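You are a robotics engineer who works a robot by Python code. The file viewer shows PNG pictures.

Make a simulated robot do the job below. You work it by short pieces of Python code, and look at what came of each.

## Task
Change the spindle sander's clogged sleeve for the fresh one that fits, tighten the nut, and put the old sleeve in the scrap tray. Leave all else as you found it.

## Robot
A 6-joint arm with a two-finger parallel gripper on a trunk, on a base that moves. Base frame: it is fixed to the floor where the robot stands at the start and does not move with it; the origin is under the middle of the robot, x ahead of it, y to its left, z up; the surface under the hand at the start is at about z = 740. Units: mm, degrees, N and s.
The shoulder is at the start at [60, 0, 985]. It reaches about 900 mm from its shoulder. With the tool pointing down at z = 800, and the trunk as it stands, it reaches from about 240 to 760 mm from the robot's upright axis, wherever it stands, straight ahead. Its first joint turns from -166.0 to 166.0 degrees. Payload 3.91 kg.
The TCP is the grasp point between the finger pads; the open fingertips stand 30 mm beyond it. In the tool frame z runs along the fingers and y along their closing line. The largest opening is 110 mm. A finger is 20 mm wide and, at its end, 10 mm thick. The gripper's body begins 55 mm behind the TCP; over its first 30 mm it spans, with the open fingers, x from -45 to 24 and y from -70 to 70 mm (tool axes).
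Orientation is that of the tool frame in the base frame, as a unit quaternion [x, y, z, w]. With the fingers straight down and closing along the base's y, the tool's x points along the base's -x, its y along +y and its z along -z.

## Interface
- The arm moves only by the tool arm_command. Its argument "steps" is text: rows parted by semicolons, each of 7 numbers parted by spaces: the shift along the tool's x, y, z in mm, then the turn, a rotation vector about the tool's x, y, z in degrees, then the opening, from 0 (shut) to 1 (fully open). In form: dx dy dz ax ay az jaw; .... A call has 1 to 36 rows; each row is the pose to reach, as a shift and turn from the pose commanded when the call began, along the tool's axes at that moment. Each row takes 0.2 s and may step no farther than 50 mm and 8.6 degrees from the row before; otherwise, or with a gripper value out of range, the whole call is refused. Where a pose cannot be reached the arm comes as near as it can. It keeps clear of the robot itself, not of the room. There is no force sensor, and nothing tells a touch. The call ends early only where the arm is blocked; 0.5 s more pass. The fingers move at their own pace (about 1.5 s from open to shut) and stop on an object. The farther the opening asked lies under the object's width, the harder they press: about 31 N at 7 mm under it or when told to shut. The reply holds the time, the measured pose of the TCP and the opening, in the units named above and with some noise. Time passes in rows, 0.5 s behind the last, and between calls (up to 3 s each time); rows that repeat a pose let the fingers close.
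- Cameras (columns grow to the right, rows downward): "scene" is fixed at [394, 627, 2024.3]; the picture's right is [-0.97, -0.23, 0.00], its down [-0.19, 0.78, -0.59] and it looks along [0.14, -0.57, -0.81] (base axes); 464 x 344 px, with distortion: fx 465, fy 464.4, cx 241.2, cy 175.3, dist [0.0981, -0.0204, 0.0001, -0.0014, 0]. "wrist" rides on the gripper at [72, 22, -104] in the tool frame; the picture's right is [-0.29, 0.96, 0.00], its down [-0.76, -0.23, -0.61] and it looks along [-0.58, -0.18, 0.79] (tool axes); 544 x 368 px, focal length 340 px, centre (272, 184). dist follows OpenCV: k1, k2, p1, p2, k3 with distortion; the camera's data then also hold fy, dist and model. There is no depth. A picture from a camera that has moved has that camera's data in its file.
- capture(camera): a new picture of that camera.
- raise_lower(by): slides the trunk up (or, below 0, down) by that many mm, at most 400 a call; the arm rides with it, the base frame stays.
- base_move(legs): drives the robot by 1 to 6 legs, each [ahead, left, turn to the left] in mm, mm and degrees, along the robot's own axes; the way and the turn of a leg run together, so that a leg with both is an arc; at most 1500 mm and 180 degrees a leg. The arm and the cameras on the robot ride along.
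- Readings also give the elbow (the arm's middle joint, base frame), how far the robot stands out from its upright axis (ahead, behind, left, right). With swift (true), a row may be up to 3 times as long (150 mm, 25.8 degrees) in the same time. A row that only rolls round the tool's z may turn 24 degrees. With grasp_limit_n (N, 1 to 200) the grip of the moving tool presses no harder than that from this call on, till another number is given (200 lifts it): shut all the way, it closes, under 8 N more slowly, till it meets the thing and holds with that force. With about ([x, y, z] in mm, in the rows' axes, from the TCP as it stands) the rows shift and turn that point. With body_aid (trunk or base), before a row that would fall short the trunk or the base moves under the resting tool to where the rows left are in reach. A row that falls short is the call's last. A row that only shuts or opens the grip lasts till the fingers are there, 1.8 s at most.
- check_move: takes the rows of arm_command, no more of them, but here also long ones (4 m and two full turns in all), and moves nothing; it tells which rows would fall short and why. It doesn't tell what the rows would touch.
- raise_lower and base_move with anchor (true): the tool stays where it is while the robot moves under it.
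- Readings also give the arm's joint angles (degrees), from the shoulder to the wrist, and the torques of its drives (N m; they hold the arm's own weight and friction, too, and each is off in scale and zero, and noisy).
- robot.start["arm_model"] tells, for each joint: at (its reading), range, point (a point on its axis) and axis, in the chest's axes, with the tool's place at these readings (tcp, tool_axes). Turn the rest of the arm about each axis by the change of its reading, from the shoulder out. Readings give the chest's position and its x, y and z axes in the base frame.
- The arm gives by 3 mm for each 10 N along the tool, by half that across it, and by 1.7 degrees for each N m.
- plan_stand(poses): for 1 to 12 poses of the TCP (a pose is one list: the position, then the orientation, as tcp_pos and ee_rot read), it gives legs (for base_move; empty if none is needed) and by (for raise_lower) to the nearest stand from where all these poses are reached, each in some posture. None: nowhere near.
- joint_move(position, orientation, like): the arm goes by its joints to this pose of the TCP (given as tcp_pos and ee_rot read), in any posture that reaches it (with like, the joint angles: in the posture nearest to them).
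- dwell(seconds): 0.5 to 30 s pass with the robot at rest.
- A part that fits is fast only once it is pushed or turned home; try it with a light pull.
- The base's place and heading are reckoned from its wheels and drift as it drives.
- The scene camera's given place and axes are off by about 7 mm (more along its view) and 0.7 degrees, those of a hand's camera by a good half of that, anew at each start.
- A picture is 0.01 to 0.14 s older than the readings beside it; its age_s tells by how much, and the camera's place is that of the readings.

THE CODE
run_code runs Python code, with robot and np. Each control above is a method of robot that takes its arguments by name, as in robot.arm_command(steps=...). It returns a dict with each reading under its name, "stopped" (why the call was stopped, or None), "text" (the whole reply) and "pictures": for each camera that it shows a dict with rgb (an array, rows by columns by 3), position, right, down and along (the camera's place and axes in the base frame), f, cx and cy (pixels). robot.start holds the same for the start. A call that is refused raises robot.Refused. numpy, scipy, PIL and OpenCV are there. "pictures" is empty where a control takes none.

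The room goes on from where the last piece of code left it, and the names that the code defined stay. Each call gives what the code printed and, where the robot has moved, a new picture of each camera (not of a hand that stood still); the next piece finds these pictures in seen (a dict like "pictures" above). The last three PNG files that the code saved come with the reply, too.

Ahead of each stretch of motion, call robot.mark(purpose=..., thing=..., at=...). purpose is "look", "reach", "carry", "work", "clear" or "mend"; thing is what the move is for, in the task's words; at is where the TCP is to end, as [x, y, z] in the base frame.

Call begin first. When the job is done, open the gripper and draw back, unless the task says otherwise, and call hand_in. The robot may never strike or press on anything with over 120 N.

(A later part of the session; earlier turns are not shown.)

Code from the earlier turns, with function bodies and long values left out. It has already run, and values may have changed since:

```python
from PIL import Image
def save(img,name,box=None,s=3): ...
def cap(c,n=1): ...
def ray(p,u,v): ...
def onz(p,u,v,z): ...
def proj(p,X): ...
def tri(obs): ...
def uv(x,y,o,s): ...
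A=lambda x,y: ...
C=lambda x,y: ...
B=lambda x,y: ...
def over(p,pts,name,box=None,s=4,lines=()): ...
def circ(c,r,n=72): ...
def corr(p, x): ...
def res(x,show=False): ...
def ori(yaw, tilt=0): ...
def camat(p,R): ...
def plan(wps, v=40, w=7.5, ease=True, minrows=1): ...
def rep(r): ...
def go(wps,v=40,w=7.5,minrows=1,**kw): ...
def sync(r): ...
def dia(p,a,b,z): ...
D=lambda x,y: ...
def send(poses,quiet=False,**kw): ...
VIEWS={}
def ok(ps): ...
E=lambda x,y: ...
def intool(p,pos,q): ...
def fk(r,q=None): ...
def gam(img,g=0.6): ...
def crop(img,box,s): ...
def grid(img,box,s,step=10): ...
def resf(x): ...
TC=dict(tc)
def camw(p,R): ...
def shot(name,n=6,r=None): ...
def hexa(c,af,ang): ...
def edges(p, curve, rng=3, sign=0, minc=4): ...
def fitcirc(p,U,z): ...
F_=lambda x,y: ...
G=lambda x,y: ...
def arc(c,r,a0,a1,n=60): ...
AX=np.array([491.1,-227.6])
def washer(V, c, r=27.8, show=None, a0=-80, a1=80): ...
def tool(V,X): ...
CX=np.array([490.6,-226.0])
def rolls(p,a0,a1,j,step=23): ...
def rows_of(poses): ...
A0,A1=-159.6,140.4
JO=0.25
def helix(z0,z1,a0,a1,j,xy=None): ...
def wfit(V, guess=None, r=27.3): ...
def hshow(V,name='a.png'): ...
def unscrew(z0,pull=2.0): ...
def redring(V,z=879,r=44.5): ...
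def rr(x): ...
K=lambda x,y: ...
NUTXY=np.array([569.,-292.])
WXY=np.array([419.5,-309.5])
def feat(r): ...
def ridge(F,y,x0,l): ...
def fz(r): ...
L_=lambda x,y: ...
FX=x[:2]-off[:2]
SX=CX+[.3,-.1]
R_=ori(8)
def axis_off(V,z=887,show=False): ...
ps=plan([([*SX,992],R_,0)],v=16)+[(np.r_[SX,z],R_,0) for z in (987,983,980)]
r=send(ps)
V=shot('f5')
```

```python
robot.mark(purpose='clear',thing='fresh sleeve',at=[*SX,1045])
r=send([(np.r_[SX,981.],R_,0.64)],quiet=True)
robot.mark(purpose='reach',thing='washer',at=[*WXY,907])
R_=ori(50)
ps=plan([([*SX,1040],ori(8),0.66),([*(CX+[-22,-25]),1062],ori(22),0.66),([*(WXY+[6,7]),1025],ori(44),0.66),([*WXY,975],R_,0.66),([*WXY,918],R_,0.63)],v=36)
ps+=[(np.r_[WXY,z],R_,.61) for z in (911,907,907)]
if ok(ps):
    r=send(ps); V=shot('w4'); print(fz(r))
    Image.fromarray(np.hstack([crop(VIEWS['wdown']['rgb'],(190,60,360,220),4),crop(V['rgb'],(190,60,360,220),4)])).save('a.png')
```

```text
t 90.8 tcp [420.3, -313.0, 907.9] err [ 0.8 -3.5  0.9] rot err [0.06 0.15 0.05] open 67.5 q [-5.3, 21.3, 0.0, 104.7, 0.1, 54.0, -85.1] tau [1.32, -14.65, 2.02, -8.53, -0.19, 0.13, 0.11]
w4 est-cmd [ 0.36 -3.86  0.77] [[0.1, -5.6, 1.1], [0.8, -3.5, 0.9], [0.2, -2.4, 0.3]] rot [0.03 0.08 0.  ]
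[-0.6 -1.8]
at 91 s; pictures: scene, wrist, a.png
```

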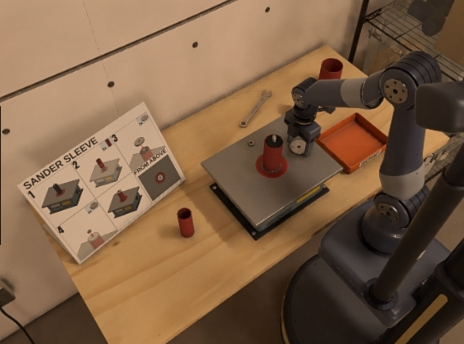

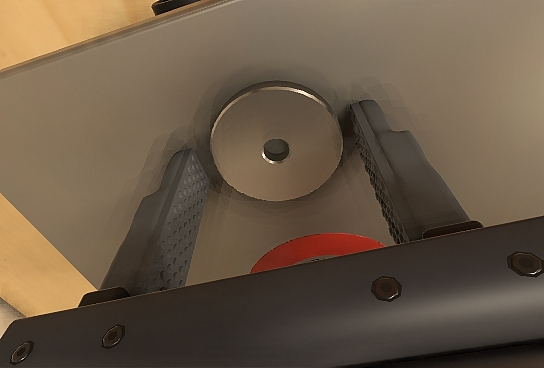

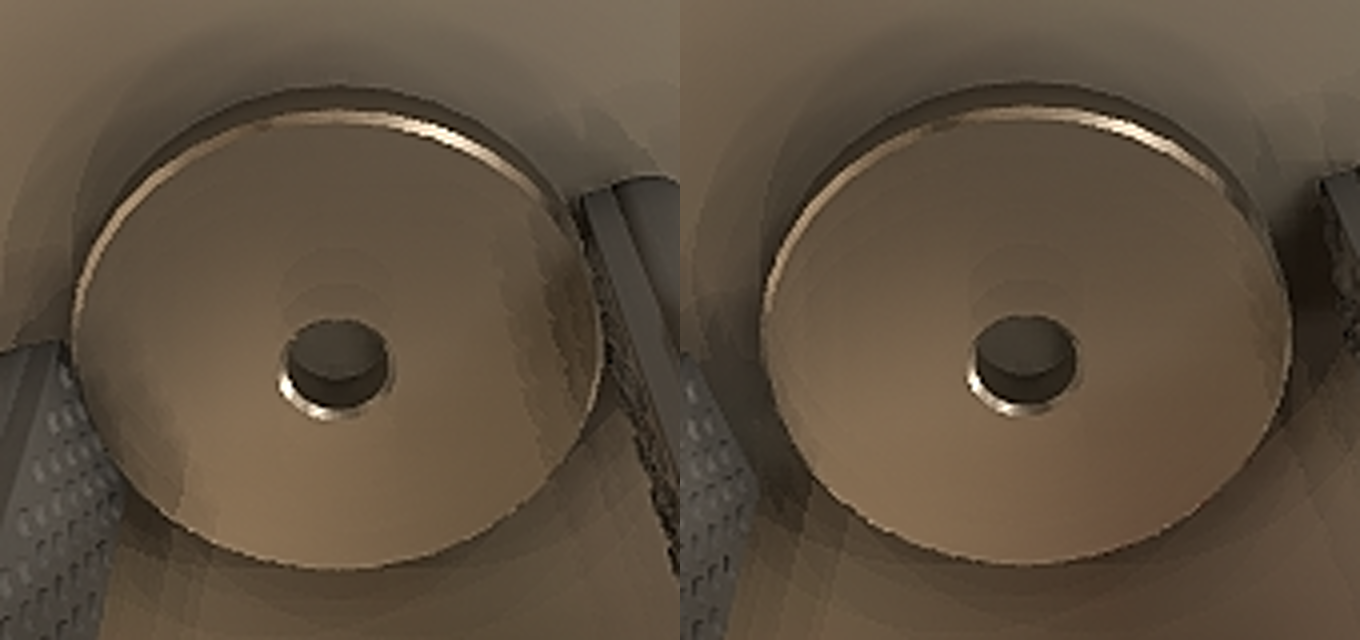

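```python
r=send([(np.r_[WXY,906.6],R_,.61),(np.r_[WXY,906.6],R_,0)])
robot.mark(purpose='carry',thing='washer',at=[*CX,1022])
R2=ori(95); WX=CX+[.3,0]
ps=plan([([*WXY,975],R_,0),([*(WXY+[6,7]),1030],ori(58),0),([*(CX+[-25,-29]),1064],ori(82),0),([*WX,1056],R2,0),([*WX,1045],R2,0)],v=32)
if 53<r['opening']<57 and ok(ps):
    r=send(ps); V=shot('w5')
    over(V,[],'a.png',(245,120,305,180),14,lines=[circ([*AX,1019.4],4)]); print(axis_off(V),axis_off(VIEWS['w2']))
```

```text
t 92.0 tcp [419.8, -312.5, 907.7] err [ 0.3 -3.   1.1] rot err [0.11 0.3  0.05] open 55.2 q [-5.4, 21.3, 0.0, 104.8, 0.0, 54.1, -85.0] tau [1.42, -14.54, 2.12, -8.78, -0.14, 0.13, 0.08]
t 94.7 tcp [491.3, -227.3, 1044.3] err [ 0.4 -1.3 -0.7] rot err [0.07 0.25 0.27] open 55.2 q [-21.9, 14.2, 0.0, 87.0, 0.0, 79.0, -113.8] tau [1.4, -14.05, 2.12, -10.44, -0.19, 0.03, 0.05]
w5 est-cmd [-0.   -1.8  -0.63] [[0.5, -2.6, -0.7], [0.4, -1.3, -0.7], [-1.0, -1.5, -0.5]] rot [0.03 0.19 0.27]
(array([ 491.56, -227.67,   48.2 ]), array([-0.03, -0.82, 46.36]), 79) (array([ 492.03, -227.96,   48.31]), array([ 0.06, -0.29, 24.24]), 82)
at 95 s; pictures: scene, wrist, a.png
```

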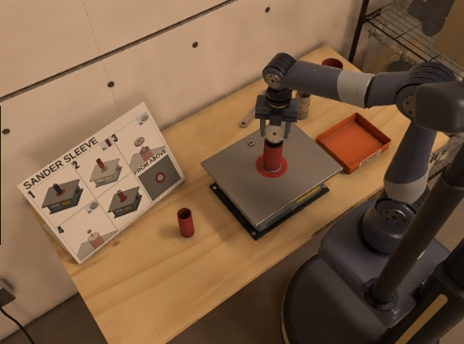

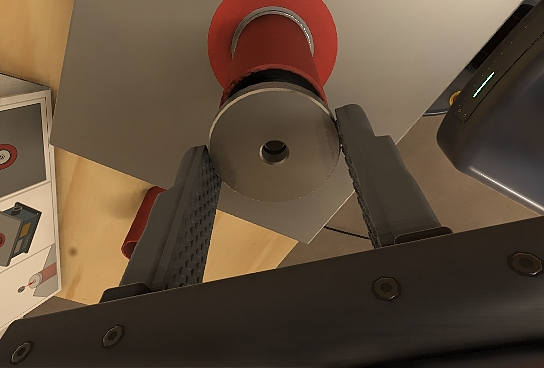

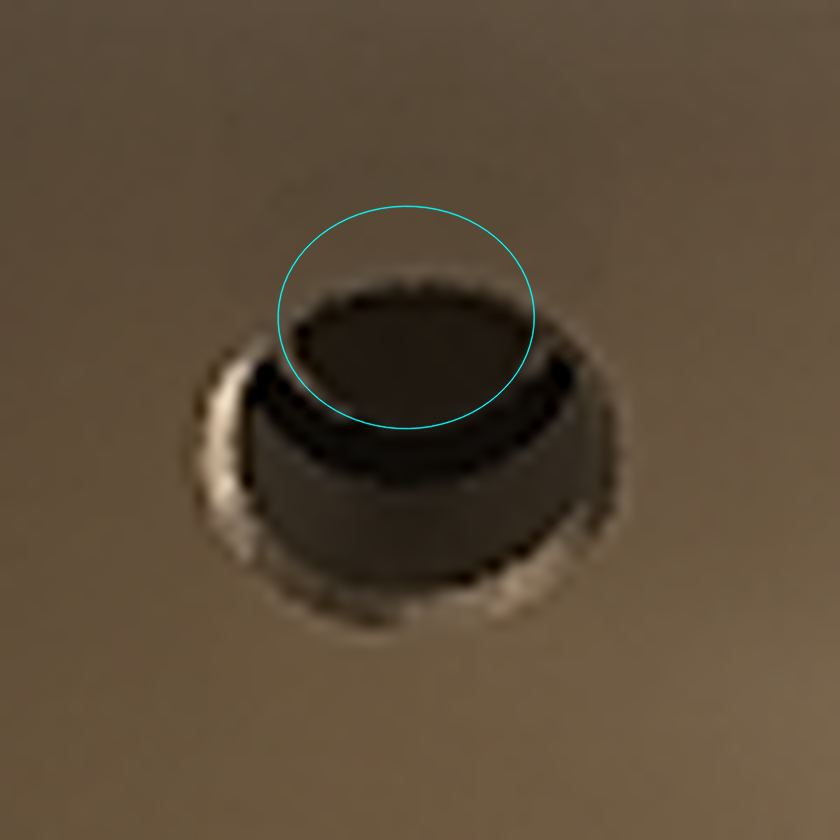

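```python
r=send([(np.r_[WX,z],R2,0) for z in (1042.5,1040,1037,1033,1028,1024,1021.5,1020.5)]); V=shot('w6'); print(fz(r))
Image.fromarray(np.hstack([crop(VIEWS['w2']['rgb'],(190,0,360,220),4),crop(V['rgb'],(190,0,360,220),4)])).save('a.png')
```

```text
t 96.5 tcp [490.8, -227.2, 1021.8] err [-0.1 -1.2  1.3] rot err [-0.01  0.16  0.11] open 55.2 q [-21.9, 15.3, 0.0, 89.9, 0.0, 74.9, -113.7] tau [1.31, -12.08, 2.05, -8.39, -0.2, 0.17, 0.11]
w6 est-cmd [-0.43 -1.76  1.01] [[0.0, -2.7, 1.1], [-0.1, -1.2, 1.3], [-1.2, -1.3, 0.6]] rot [-0.02  0.15  0.18]
[4.2 5.2]
at 97 s; pictures: scene, wrist, a.png
```

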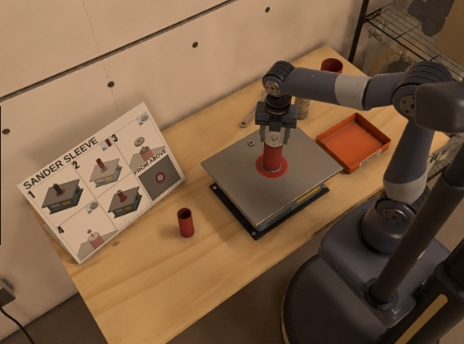

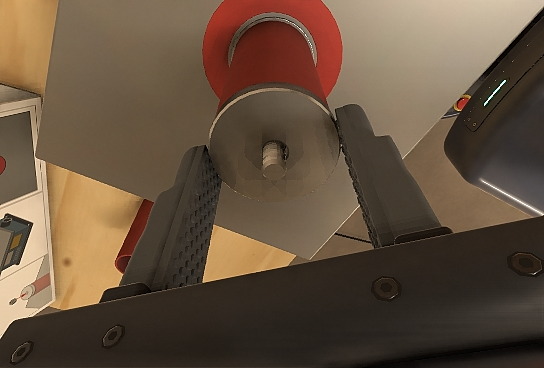

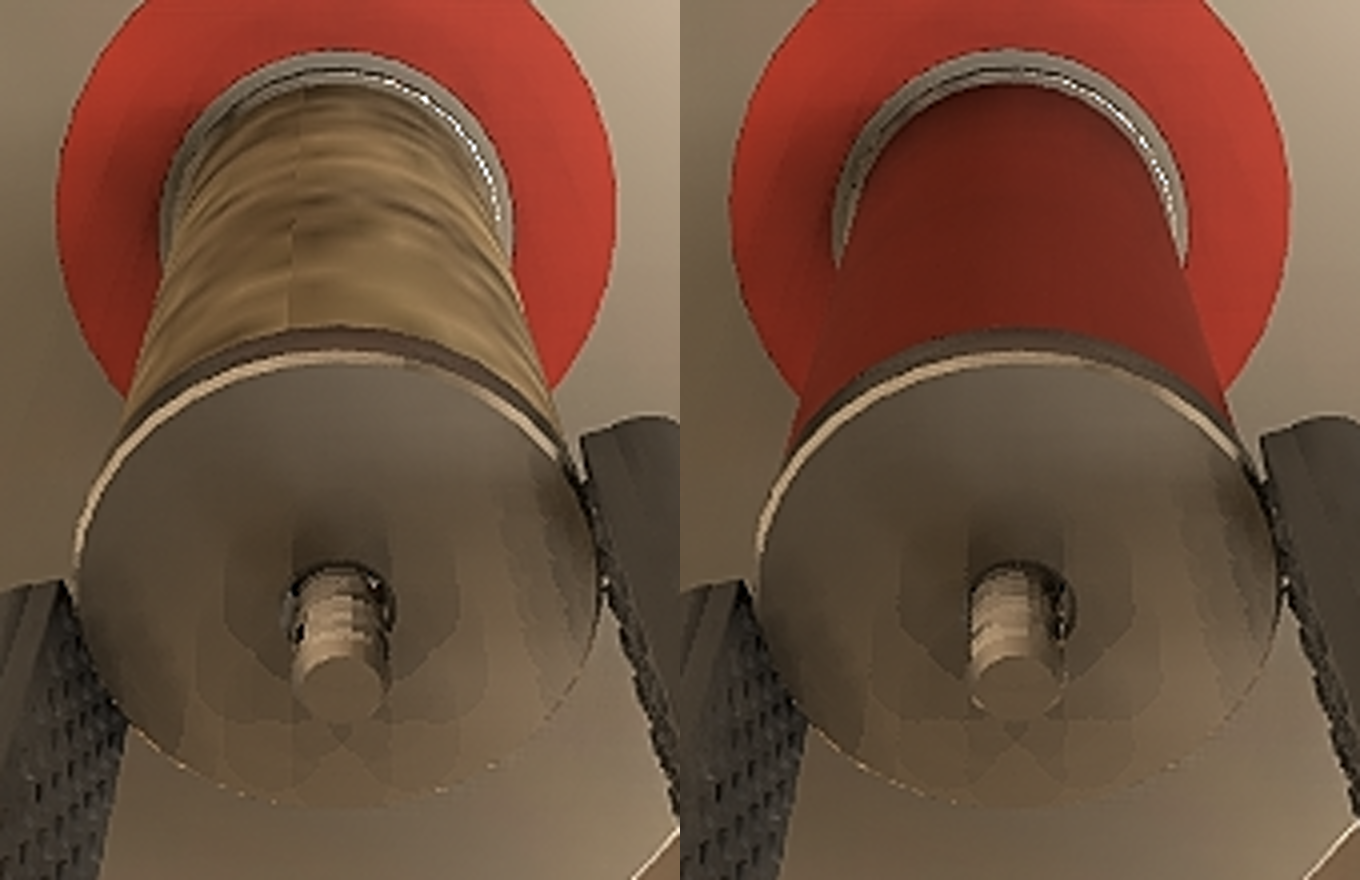

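```python
robot.mark(purpose='clear',thing='washer',at=[*WX,1050])
r=send([(np.r_[WX,1021.2],R2,0.62)],quiet=True)
robot.mark(purpose='reach',thing='nut',at=[*NUTXY,905.5])
R_=ori(A1)
ps=plan([([*WX,1046],R2,0.62),([*(CX+[22,-18]),1064],ori(108),0.52),([*(NUTXY-[8,-7]),1030],ori(131),0.36),([*NUTXY,970],R_,0.3),([*NUTXY,917],R_,0.28)],v=36)
ps+=[(np.r_[NUTXY,z],R_,.27) for z in (910,905.6,905.6)]
if ok(ps):
    r=send(ps); V=shot('nutpick'); print(fz(r))
    Image.fromarray(np.hstack([crop(VIEWS['nutdown2']['rgb'],(220,100,330,200),6),crop(V['rgb'],(220,100,330,200),6)])).save('a.png')
```

```text
t 99.9 tcp [569.8, -293.5, 905.7] err [ 0.8 -1.5  0.1] rot err [0.04 0.11 0.08] open 29.3 q [-17.5, 37.1, 0.0, 80.4, 0.0, 62.6, -163.4] tau [2.13, -20.91, 2.21, -9.4, -0.14, 0.01, 0.03]
nutpick est-cmd [ 0.36 -1.44  0.05] [[0.9, -2.3, 0.3], [0.8, -1.5, 0.1], [-0.6, -0.5, -0.3]] rot [-0.    0.14  0.08]
[-0.5 -1.4]
at 100 s; pictures: scene, wrist, a.png
```

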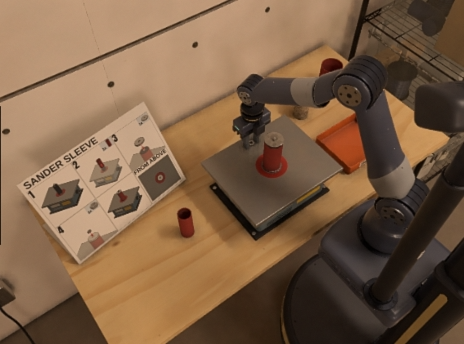

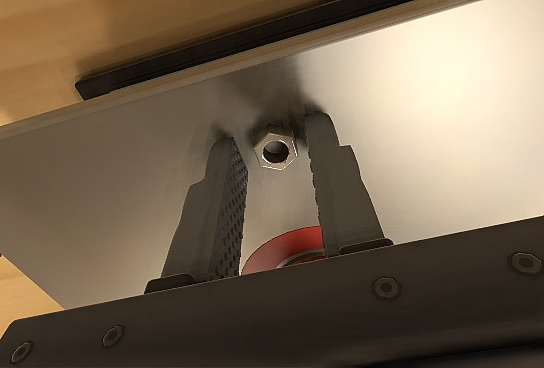

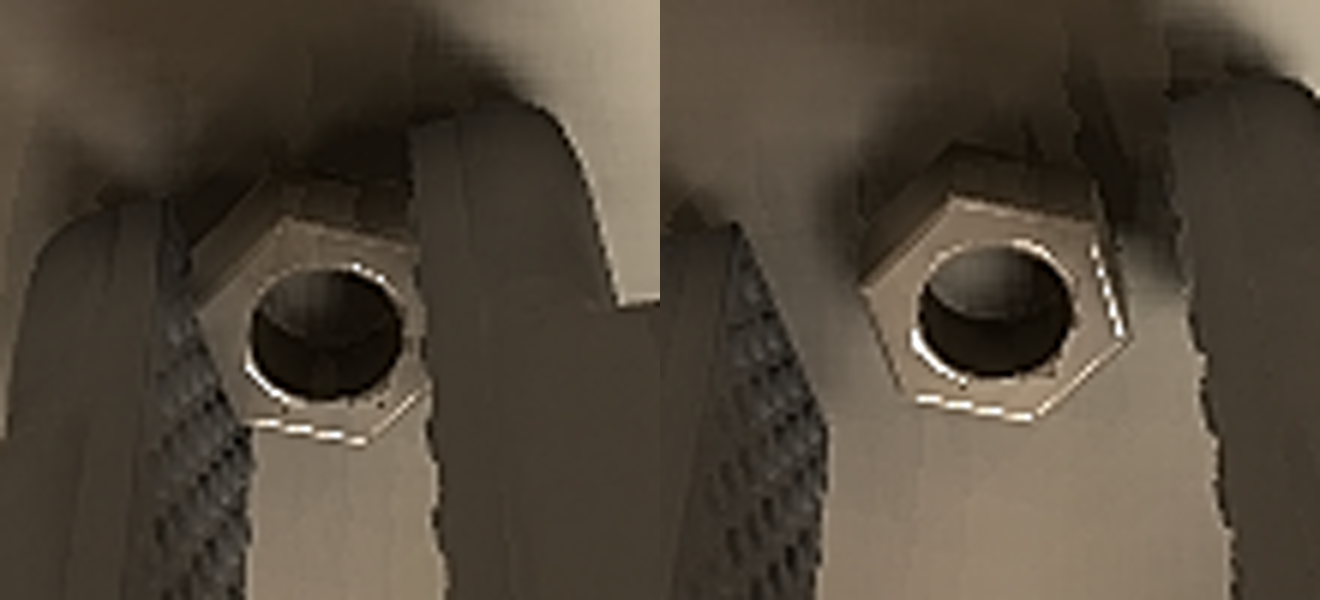

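```python
M_=lambda x,y:uv(x,y,(220,100),6)
a=onz(TC,*M_(997-660,311),14.); b=onz(TC,*M_(327,334),14.); print(a,b)
d=R_.apply([a[0]-b[0],a[1]-b[1],0])[:2]*0.85; print(d)
NP=NUTXY+d
r=send([(np.r_[NP,905.6],R_,.27),(np.r_[NP,905.6],R_,.27),(np.r_[NP,905.6],R_,0)]); Vg=shot('nutgrip')
robot.mark(purpose='carry',thing='nut',at=[*CX,1034])
ps=plan([([*NP,975],R_,0),([*(NP-[10,-8]),1035],R_,0),([*(CX+[16,-14]),1060],R_,0),([*CX,1054],R_,0),([*CX,1044],R_,0)],v=32)
if 15<r['opening']<17.5 and ok(ps):
    r=send(ps); V=shot('nut_over')
    over(V,[],'a.png',(245,120,305,180),14,lines=[circ([*AX,1019.4],4)]); print(axis_off(V),axis_off(VIEWS['u5']))
    Image.fromarray(np.hstack([crop(gam(VIEWS['u5']['rgb']),(205,60,345,200),5),crop(gam(V['rgb']),(205,60,345,200),5)])).save('b.png')
```

```text
[ 1.68  1.18 14.  ] [ 0.1   0.01 14.  ]
[ 0.4  -1.63]
t 100.8 tcp [570.3, -295.7, 905.2] err [ 0.9  -2.07 -0.4 ] rot err [0.08 0.22 0.08] open 16.3 q [-17.3, 37.3, 0.0, 80.1, -0.1, 62.8, -163.5] tau [1.37, -22.17, 2.12, -8.72, -0.13, 0.07, 0.08]
nutgrip est-cmd [ 0.52 -1.91 -0.29] [[1.5, -2.6, -0.0], [0.9, -2.1, -0.4], [-0.9, -1.1, -0.4]] rot [0.01 0.21 0.06]
t 102.8 tcp [489.9, -226.8, 1044.2] err [-0.7 -0.8  0.2] rot err [0.04 0.11 0.08] open 16.2 q [-22.0, 14.0, 0.0, 87.5, 0.0, 78.6, -158.9] tau [1.73, -13.84, 2.04, -10.58, -0.1, 0.15, 0.05]
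nut_over est-cmd [-1.19 -1.26 -0.12] [[-1.1, -2.7, 0.4], [-0.7, -0.8, 0.2], [-1.8, -0.3, -1.0]] rot [0.02 0.11 0.1 ]
(array([ 491.23, -226.87,   48.39]), array([ 1.23, -1.5 , 45.87]), 76) (array([ 491.91, -227.14,   48.28]), array([ 0.31, -0.95, 36.97]), 79)
at 103 s; pictures: scene, wrist, a.png, b.png
```

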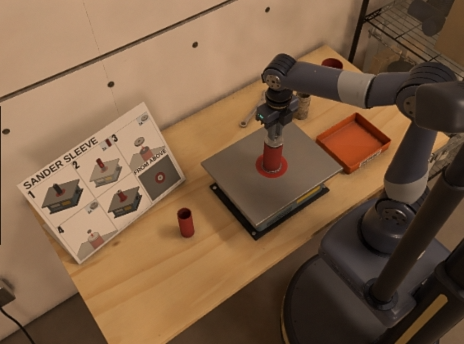

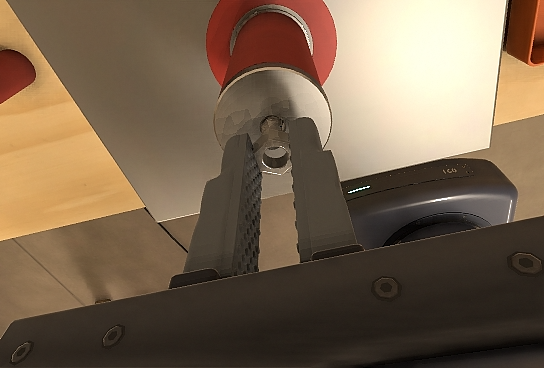

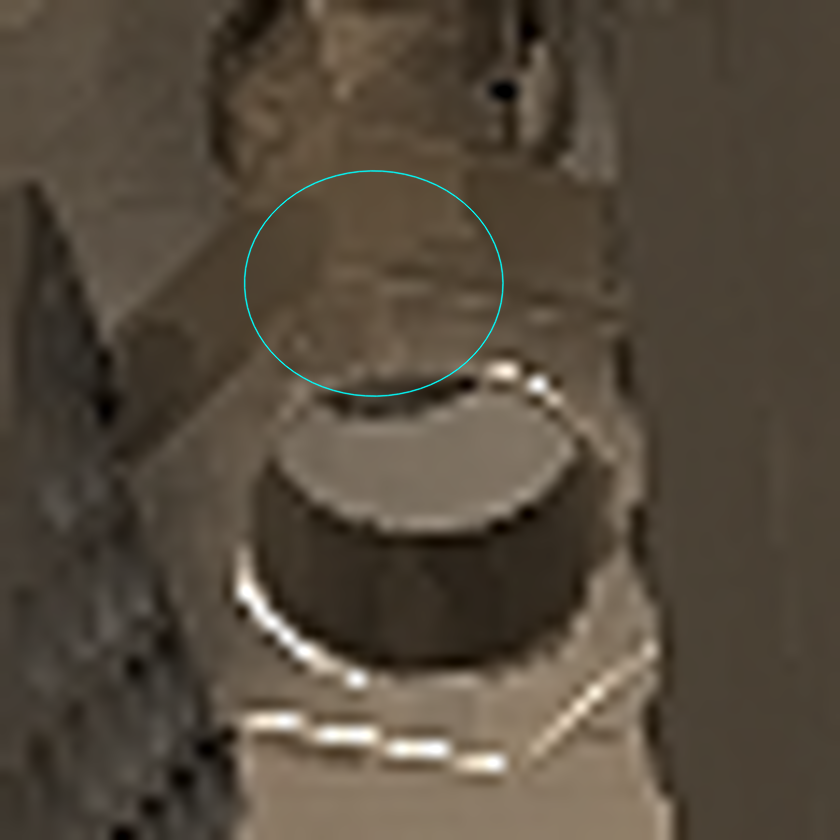

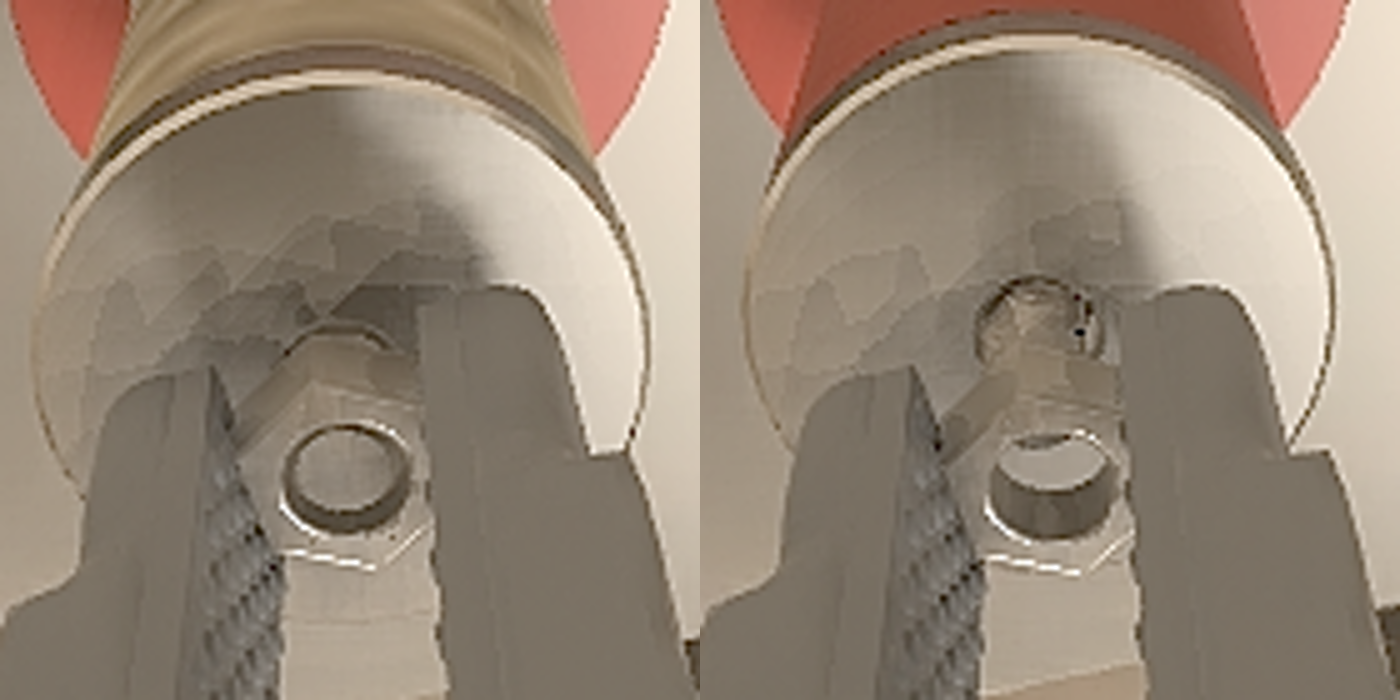

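```python
NX=CX+[1.2,-.4]
r=send([(np.r_[NX,z],R_,0) for z in (1043.5,1042.5,1041,1039,1037,1035,1033.5,1032.3)]); V=shot('nut_on'); print(fz(r))
Image.fromarray(np.hstack([crop(gam(VIEWS['u5']['rgb']),(205,60,345,200),5),crop(gam(V['rgb']),(205,60,345,200),5)])).save('b.png')
```

```text
t 104.5 tcp [492.2, -228.1, 1035.7] err [ 0.4 -1.7  3.4] rot err [0.04 0.11 0.08] open 16.3 q [-21.9, 14.8, 0.0, 88.1, 0.0, 77.1, -159.0] tau [1.91, -12.17, 2.16, -8.1, -0.11, 0.05, 0.0]
nut_on est-cmd [ 0.09 -2.15  3.07] [[0.4, -3.3, 3.7], [0.4, -1.7, 3.4], [-0.6, -1.4, 2.2]] rot [0.01 0.07 0.08]
[3.7 6.5]
at 105 s; pictures: scene, wrist, b.png
```

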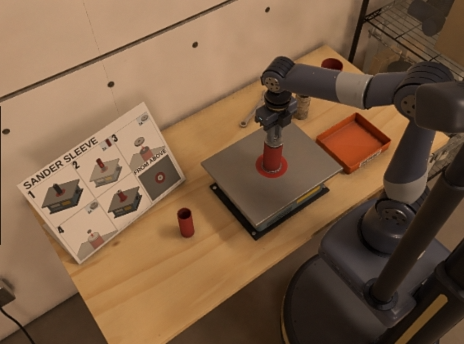

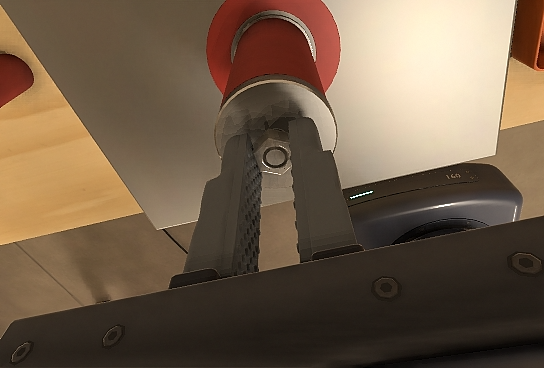

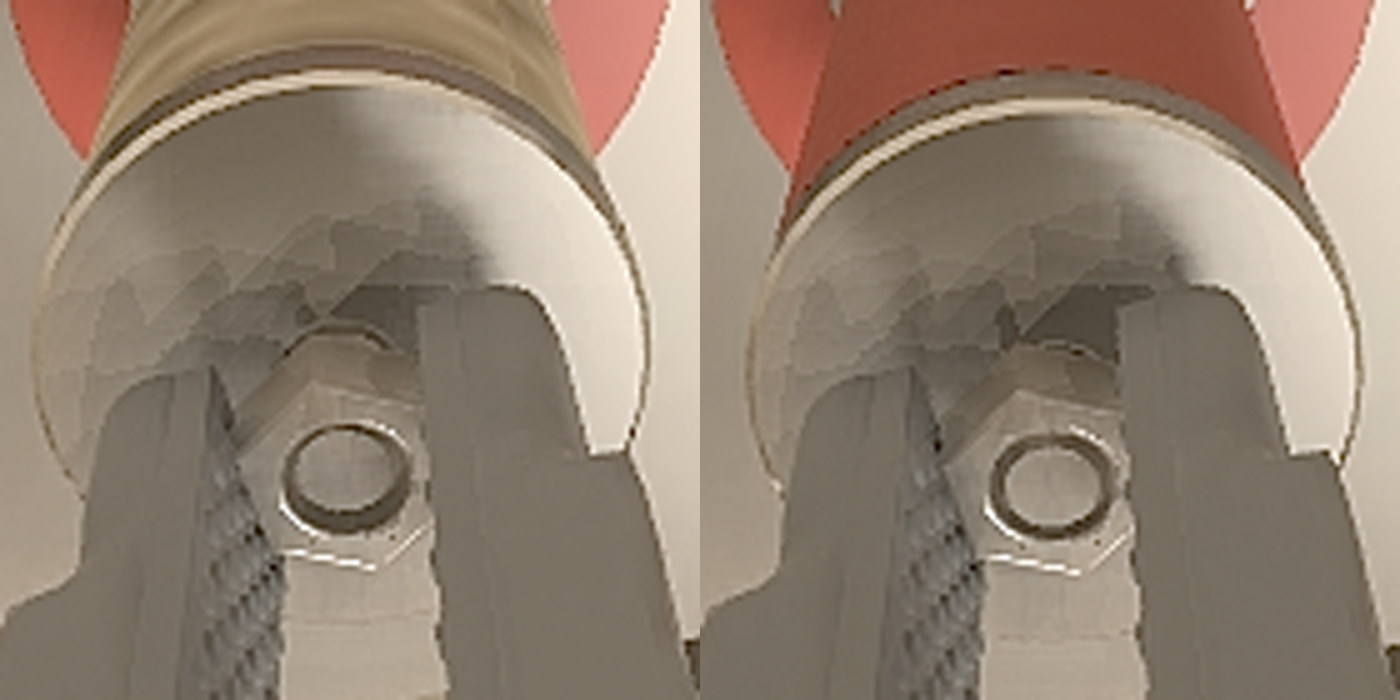

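```python
robot.mark(purpose='work',thing='nut',at=[*CX,1027])
ps=helix(1032.3,1031.2,A1,A0,0)
n=len(ps); ps=[(np.r_[NX+(CX-NX)*(i+1)/n,q[0][2]],q[1],0) for i,q in enumerate(ps)]
r=send(ps); Va=shot('t1'); print(fz(r))
r=send([(np.r_[CX,z],ori(A0),0) for z in (1034,1036.5)]); V=shot('t1p'); print(fz(r))
Image.fromarray(np.hstack([crop(gam(Va['rgb']),(205,60,345,200),5),crop(gam(V['rgb']),(205,60,345,200),5)])).save('b.png')
```

```text
t 107.7 tcp [491.8, -226.4, 1032.8] err [ 1.2 -0.4  1.6] rot err [ 0.29 -0.3   0.11] open 16.3 q [-21.8, 14.6, 0.0, 88.7, 0.4, 76.5, 140.7] tau [1.58, -12.13, 2.2, -7.66, -0.36, 0.63, 0.02]
t1 est-cmd [ 1.07 -0.97  2.06] [[1.9, -1.8, 3.4], [1.2, -0.4, 1.6], [0.1, -0.7, 1.1]] rot [ 0.3  -0.34  0.15]
[3.6 7.8]
t 108.2 tcp [491.8, -226.4, 1032.8] err [ 1.2 -0.4 -3.7] rot err [ 0.15 -0.21  0.22] open 16.3 q [-21.8, 14.5, 0.0, 88.6, 0.4, 76.6, 140.8] tau [2.23, -18.67, 2.21, -12.57, -0.27, 0.65, 0.04]
t1p est-cmd [ 1.72 -1.14 -2.89] [[1.9, -1.9, -1.9], [1.2, -0.4, -3.7], [2.0, -1.1, -3.0]] rot [ 0.25 -0.31  0.15]
[-13.5  -7.5]
at 108 s; pictures: scene, wrist, b.png
```

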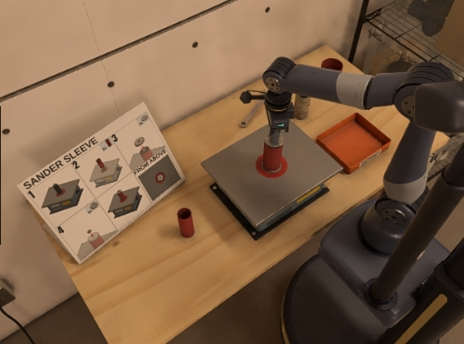

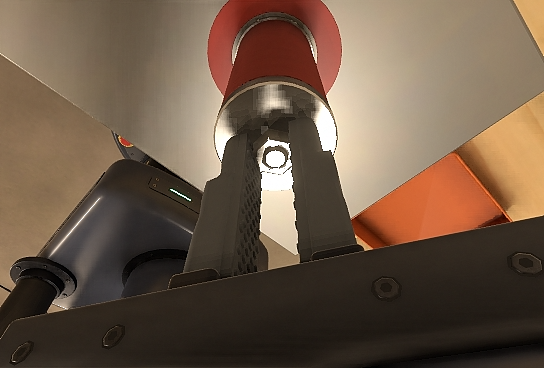

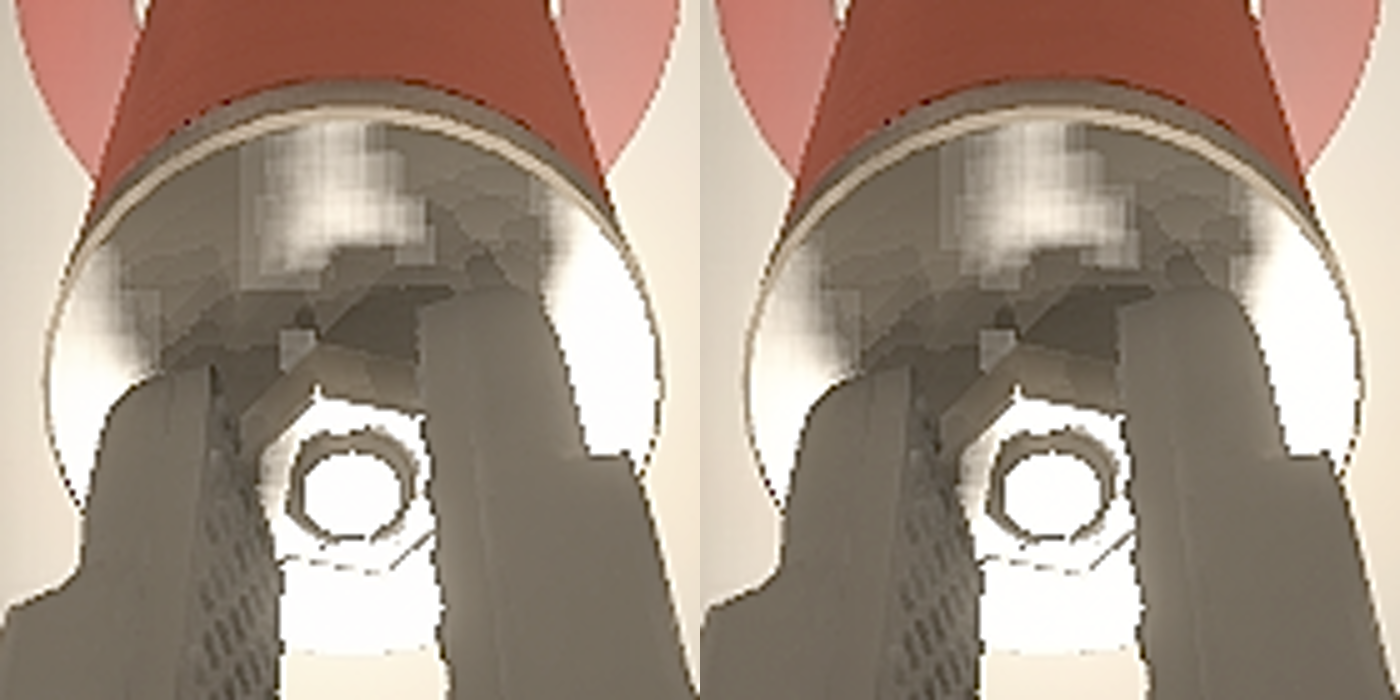

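```python
def regrip(z0,a_from=A0):
    return helix(z0,z0,a_from,A1,JO)+[(np.r_[CX,z0],ori(A1),JO),(np.r_[CX,z0],ori(A1),0)]
z0=1033.0; imgs=[]
for k in range(3):
    pre=[(np.r_[CX,z0],ori(A0),0)] if k==0 else []
    ps=pre+[(np.r_[CX,z0],ori(A0),JO)]+regrip(z0)+helix(z0,z0-1.25,A1,A0,0)
    r=send(ps); z0-=1.25; V=shot('t%d'%(k+2)); print(fz(r)); imgs.append(crop(gam(V['rgb']),(225,90,325,200),5))
    if r.get('early') or abs(r['joint torques'][6]-.06)>.15 or r['opening']>16.9: print('resists'); break
Image.fromarray(np.hstack(imgs)).save('a.png')
```

```text
t 115.6 tcp [490.8, -227.8, 1032.5] err [ 0.2  -1.8   0.75] rot err [0.05 0.36 0.11] open 16.3 q [-22.0, 14.8, 0.0, 88.6, -0.1, 76.7, 141.1] tau [0.57, -12.63, 2.11, -10.59, 0.05, -0.16, 0.08]
t2 est-cmd [ 0.76 -1.94  0.41] [[0.7, -2.3, 0.1], [0.2, -1.8, 0.8], [1.4, -1.8, 0.4]] rot [0.01 0.24 0.09]
[ 2.5 -1.4]
t 122.9 tcp [491.8, -228.0, 1030.1] err [ 1.2 -2.  -0.4] rot err [ 0.11  0.02 -0.12] open 16.3 q [-21.8, 14.8, 0.0, 88.8, 0.2, 76.4, 141.1] tau [1.76, -13.2, 2.11, -9.13, -0.16, 0.32, 0.01]
t3 est-cmd [ 1.66 -2.19  0.48] [[2.3, -2.6, 1.4], [1.2, -2.0, -0.4], [1.5, -2.0, 0.5]] rot [ 0.18 -0.02 -0.13]
[1.  3.1]
t 130.3 tcp [490.5, -228.2, 1029.2] err [-0.1  -2.2  -0.05] rot err [-0.02  0.11 -0.12] open 16.3 q [-22.0, 14.7, 0.0, 89.1, -0.1, 76.1, 141.3] tau [1.62, -13.44, 2.09, -9.13, -0.15, 0.24, 0.08]
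t4 est-cmd [ 0.34 -1.96  0.8 ] [[0.3, -2.1, 1.7], [-0.1, -2.2, -0.0], [0.8, -1.5, 0.7]] rot [-0.1   0.03 -0.09]
[0.2 3.1]
at 130 s; pictures: scene, wrist, a.png
```

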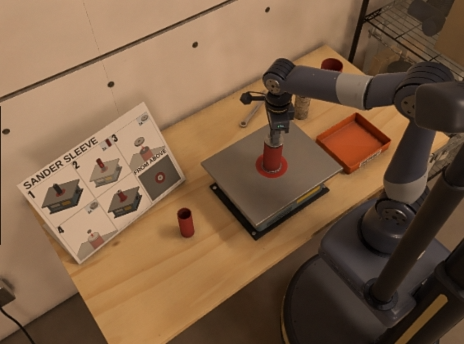

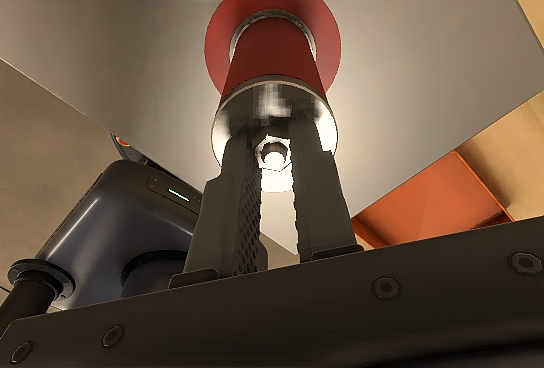

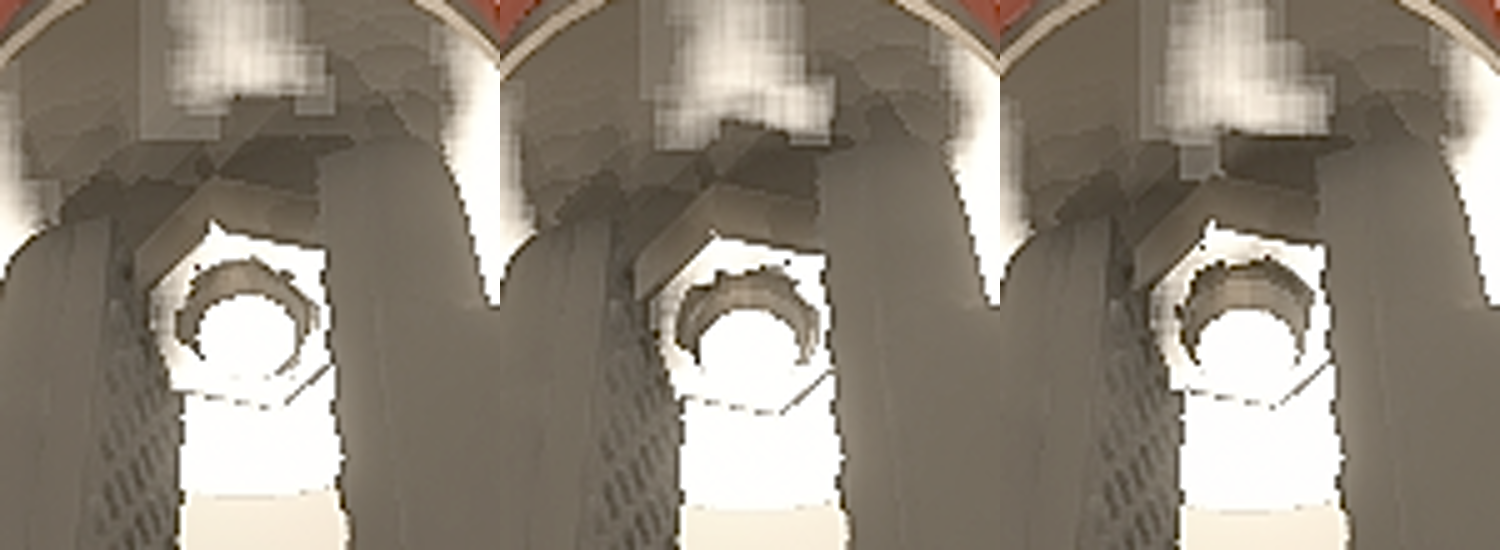

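```python
z0=1028.6
ps=[(np.r_[CX,z0],ori(A0),JO)]+regrip(z0)+helix(z0,z0-0.9,A1,A1-220,0)
r=send(ps); a=A1-220; z0-=0.9
def resist(r): return abs(r['joint torques'][6]-.06)>.13 or r['opening']>16.9
while not resist(r) and a>A0-20 and not r.get('early'):
    a-=20; z0-=.083; r=send([(np.r_[CX,z0],ori(a),0)])
print(a); V=shot('t5'); print(fz(r))
Image.fromarray(np.hstack([crop(gam(VIEWS['n4']['rgb']),(225,90,325,200),6),crop(gam(V['rgb']),(225,90,325,200),6)])).save('a.png')
```

```text
t 137.1 tcp [490.2, -228.1, 1029.0] err [-0.4 -2.1  1.3] rot err [ 0.06  0.25 -0.1 ] open 16.3 q [-22.0, 15.0, 0.0, 89.1, 0.0, 76.0, 61.3] tau [1.6, -15.07, 2.09, -10.44, -0.07, 0.17, 0.01]
t 137.8 tcp [490.1, -228.1, 1029.0] err [-0.5  -2.1   1.38] rot err [-0.07  0.09  0.11] open 16.3 q [-21.9, 15.0, 0.0, 89.1, 0.0, 76.0, 81.1] tau [1.41, -14.83, 2.21, -10.62, -0.15, 0.21, 0.22]
-99.6
t5 est-cmd [ 0.31 -2.37  0.93] [[0.0, -3.0, 1.2], [-0.5, -2.1, 1.4], [1.4, -2.0, 0.2]] rot [0.05 0.12 0.05]
[-3.1 -1.6]
at 138 s; pictures: scene, wrist, a.png
```

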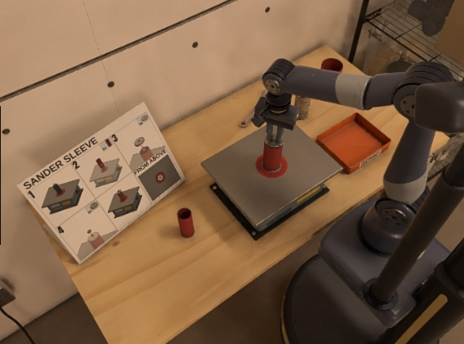

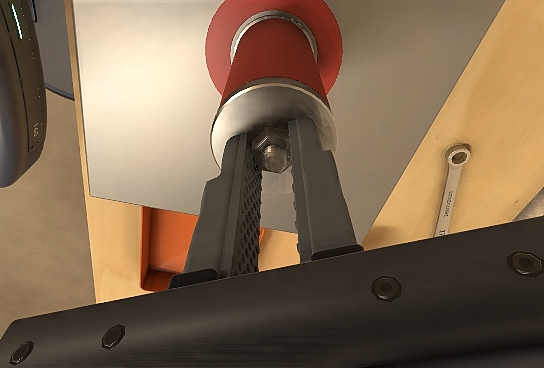

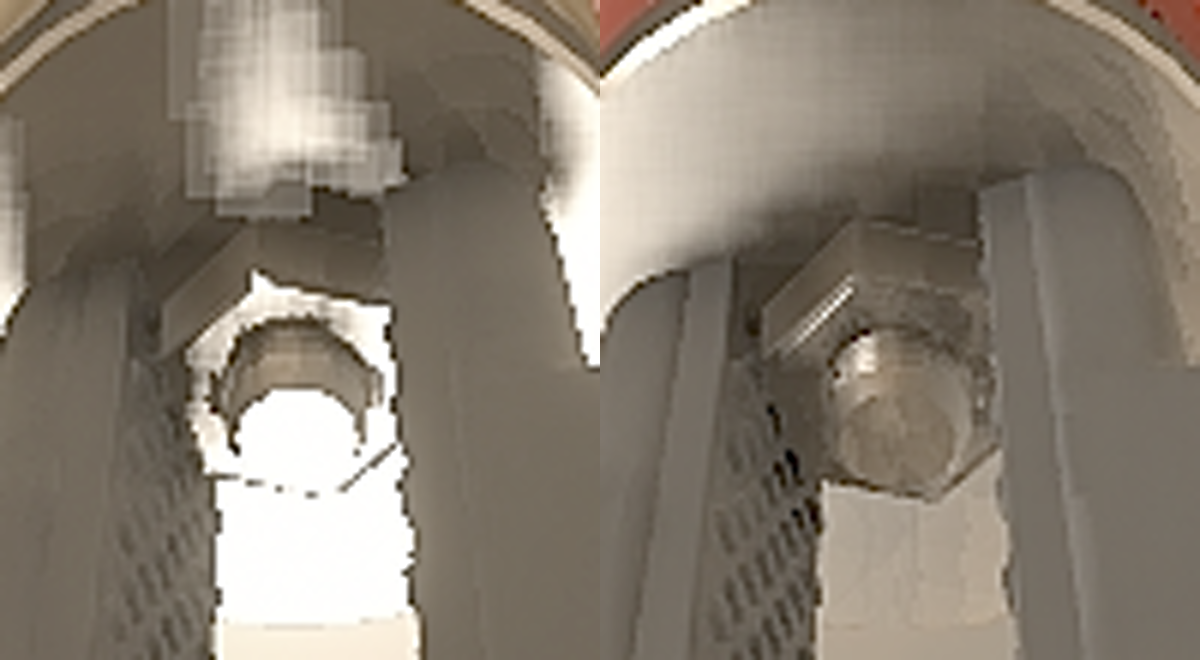

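```python
for k in range(2):
    a-=6; r=send([(np.r_[CX,z0],ori(a),0)]); 
    if r['opening']>17.0 or r['joint torques'][6]>0.6: break
print(a); V=shot('t6')
Image.fromarray(np.hstack([crop(gam(VIEWS['t5']['rgb']),(225,90,325,200),6),crop(gam(V['rgb']),(225,90,325,200),6)])).save('a.png')
```

```text
t 138.3 tcp [490.1, -228.1, 1029.0] err [-0.5  -2.1   1.38] rot err [-0.05  0.25  0.39] open 16.3 q [-21.9, 15.0, 0.0, 89.1, 0.0, 76.0, 86.8] tau [1.72, -13.48, 2.15, -8.93, -0.12, 0.05, 0.33]
t 138.8 tcp [490.1, -228.0, 1029.0] err [-0.5  -2.    1.38] rot err [0.13 0.22 0.41] open 16.3 q [-21.9, 15.0, 0.0, 89.1, 0.0, 76.0, 92.7] tau [1.88, -13.26, 2.07, -9.25, -0.1, 0.36, 0.32]
-111.6
t6 est-cmd [ 0.39 -1.85  0.88] [[0.4, -1.6, 0.9], [-0.5, -2.0, 1.4], [1.3, -2.0, 0.4]] rot [0.09 0.14 0.38]
at 139 s; pictures: scene, wrist, a.png
```

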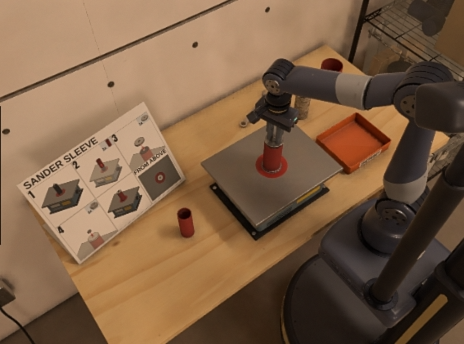

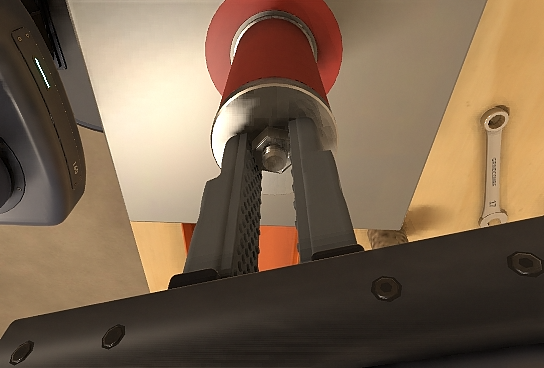

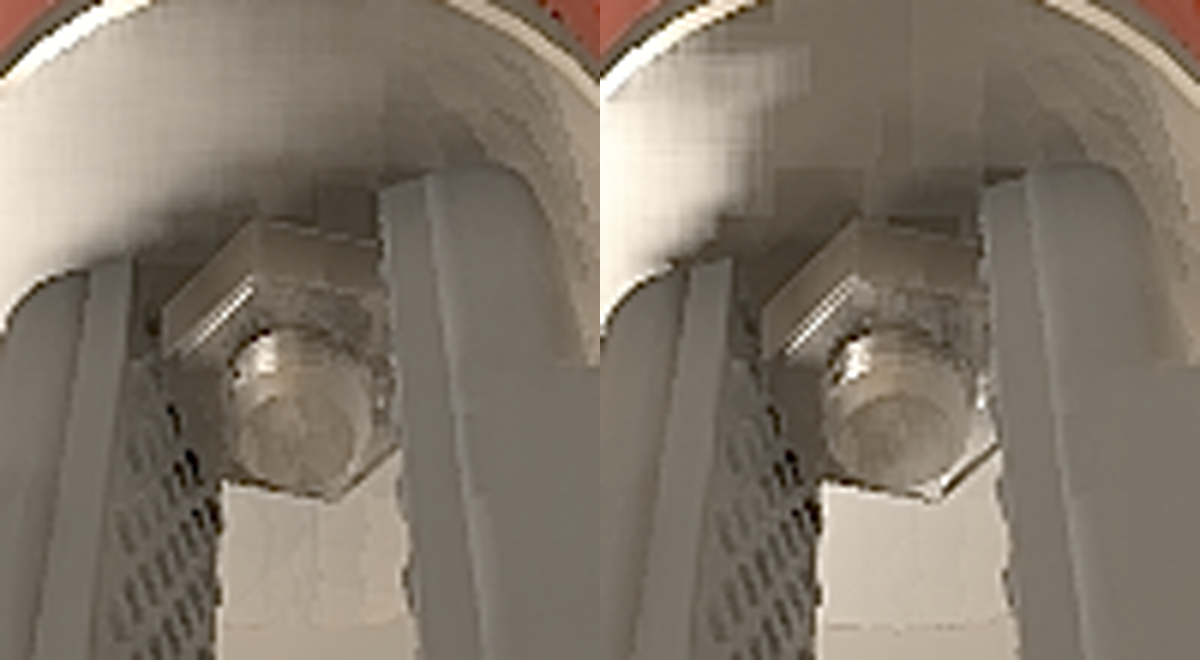

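```python
for k in range(4):
    a-=8; r=send([(np.r_[CX,z0],ori(a),0)]); 
    if r['opening']>16.9 or r['joint torques'][6]>0.7: break
print(a); V=shot('t7')
Image.fromarray(np.hstack([crop(gam(VIEWS['t5']['rgb']),(225,90,325,200),6),crop(gam(V['rgb']),(225,90,325,200),6)])).save('a.png')
```

```text
t 139.3 tcp [490.2, -227.9, 1029.0] err [-0.4  -1.9   1.38] rot err [-0.06  0.1   0.68] open 16.4 q [-21.9, 14.9, 0.0, 89.2, 0.0, 76.0, 100.5] tau [1.99, -13.97, 2.26, -9.73, -0.16, 0.26, 0.47]
t 139.8 tcp [490.2, -227.8, 1029.1] err [-0.4  -1.8   1.48] rot err [-0.05  0.1   0.68] open 17.6 q [-22.0, 14.9, 0.0, 89.1, 0.0, 76.0, 108.5] tau [1.63, -13.92, 2.18, -10.56, -0.11, 0.28, 0.48]
-127.6
t7 est-cmd [ 0.57 -1.81  0.97] [[0.5, -2.2, 0.6], [-0.4, -1.8, 1.5], [1.6, -1.4, 0.9]] rot [0.03 0.09 0.67]
at 140 s; pictures: scene, wrist, a.png
```

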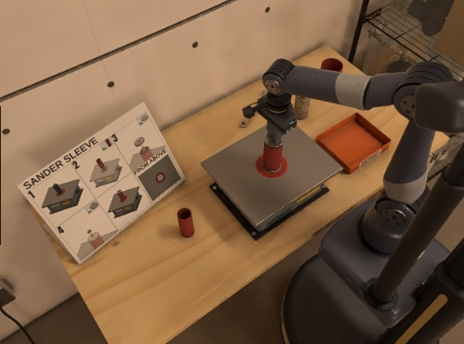

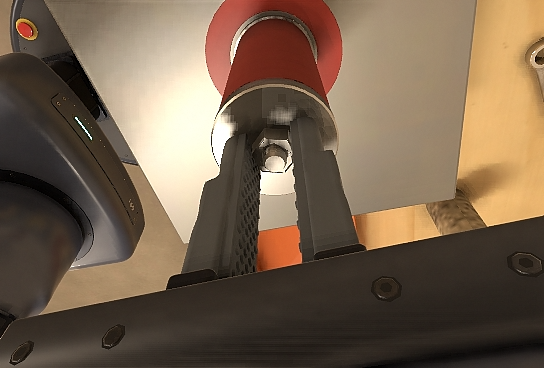

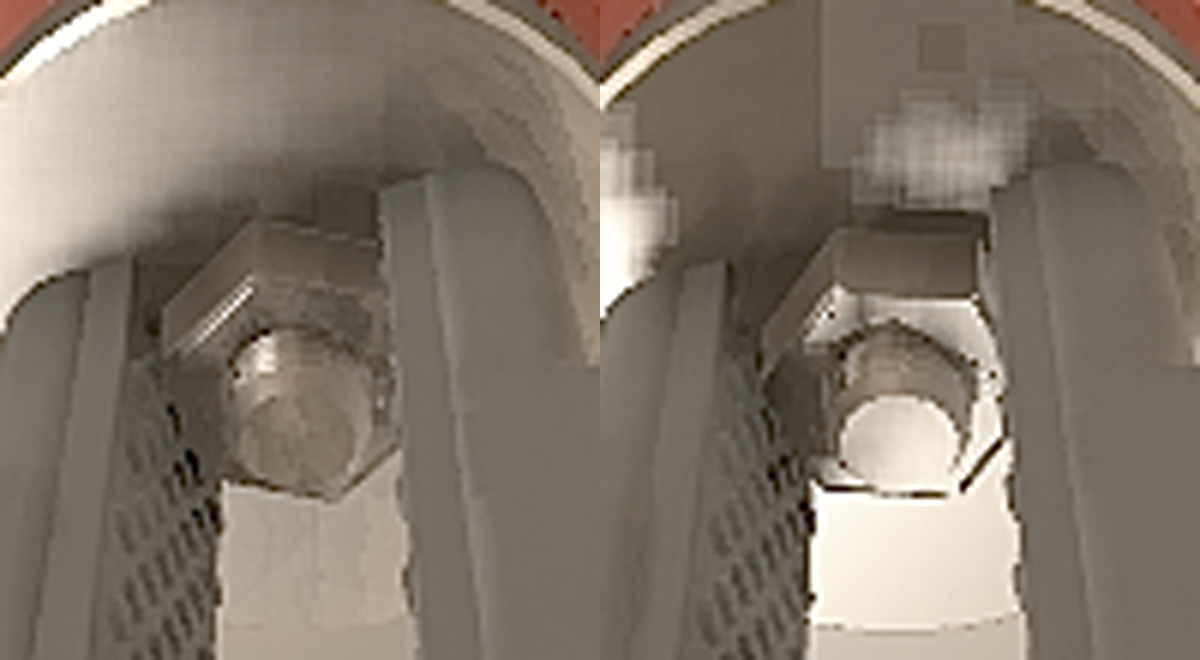

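```python
save(VIEWS['f2']['rgb'],'a.png',(90,115,170,180),14)
save(VIEWS['t6']['rgb'],'b.png',(460,95,530,240),8)
save(VIEWS['s4']['rgb'],'c.png',(0,90,150,150),8)
```

```text
at 140 s; pictures: a.png, b.png, c.png
```

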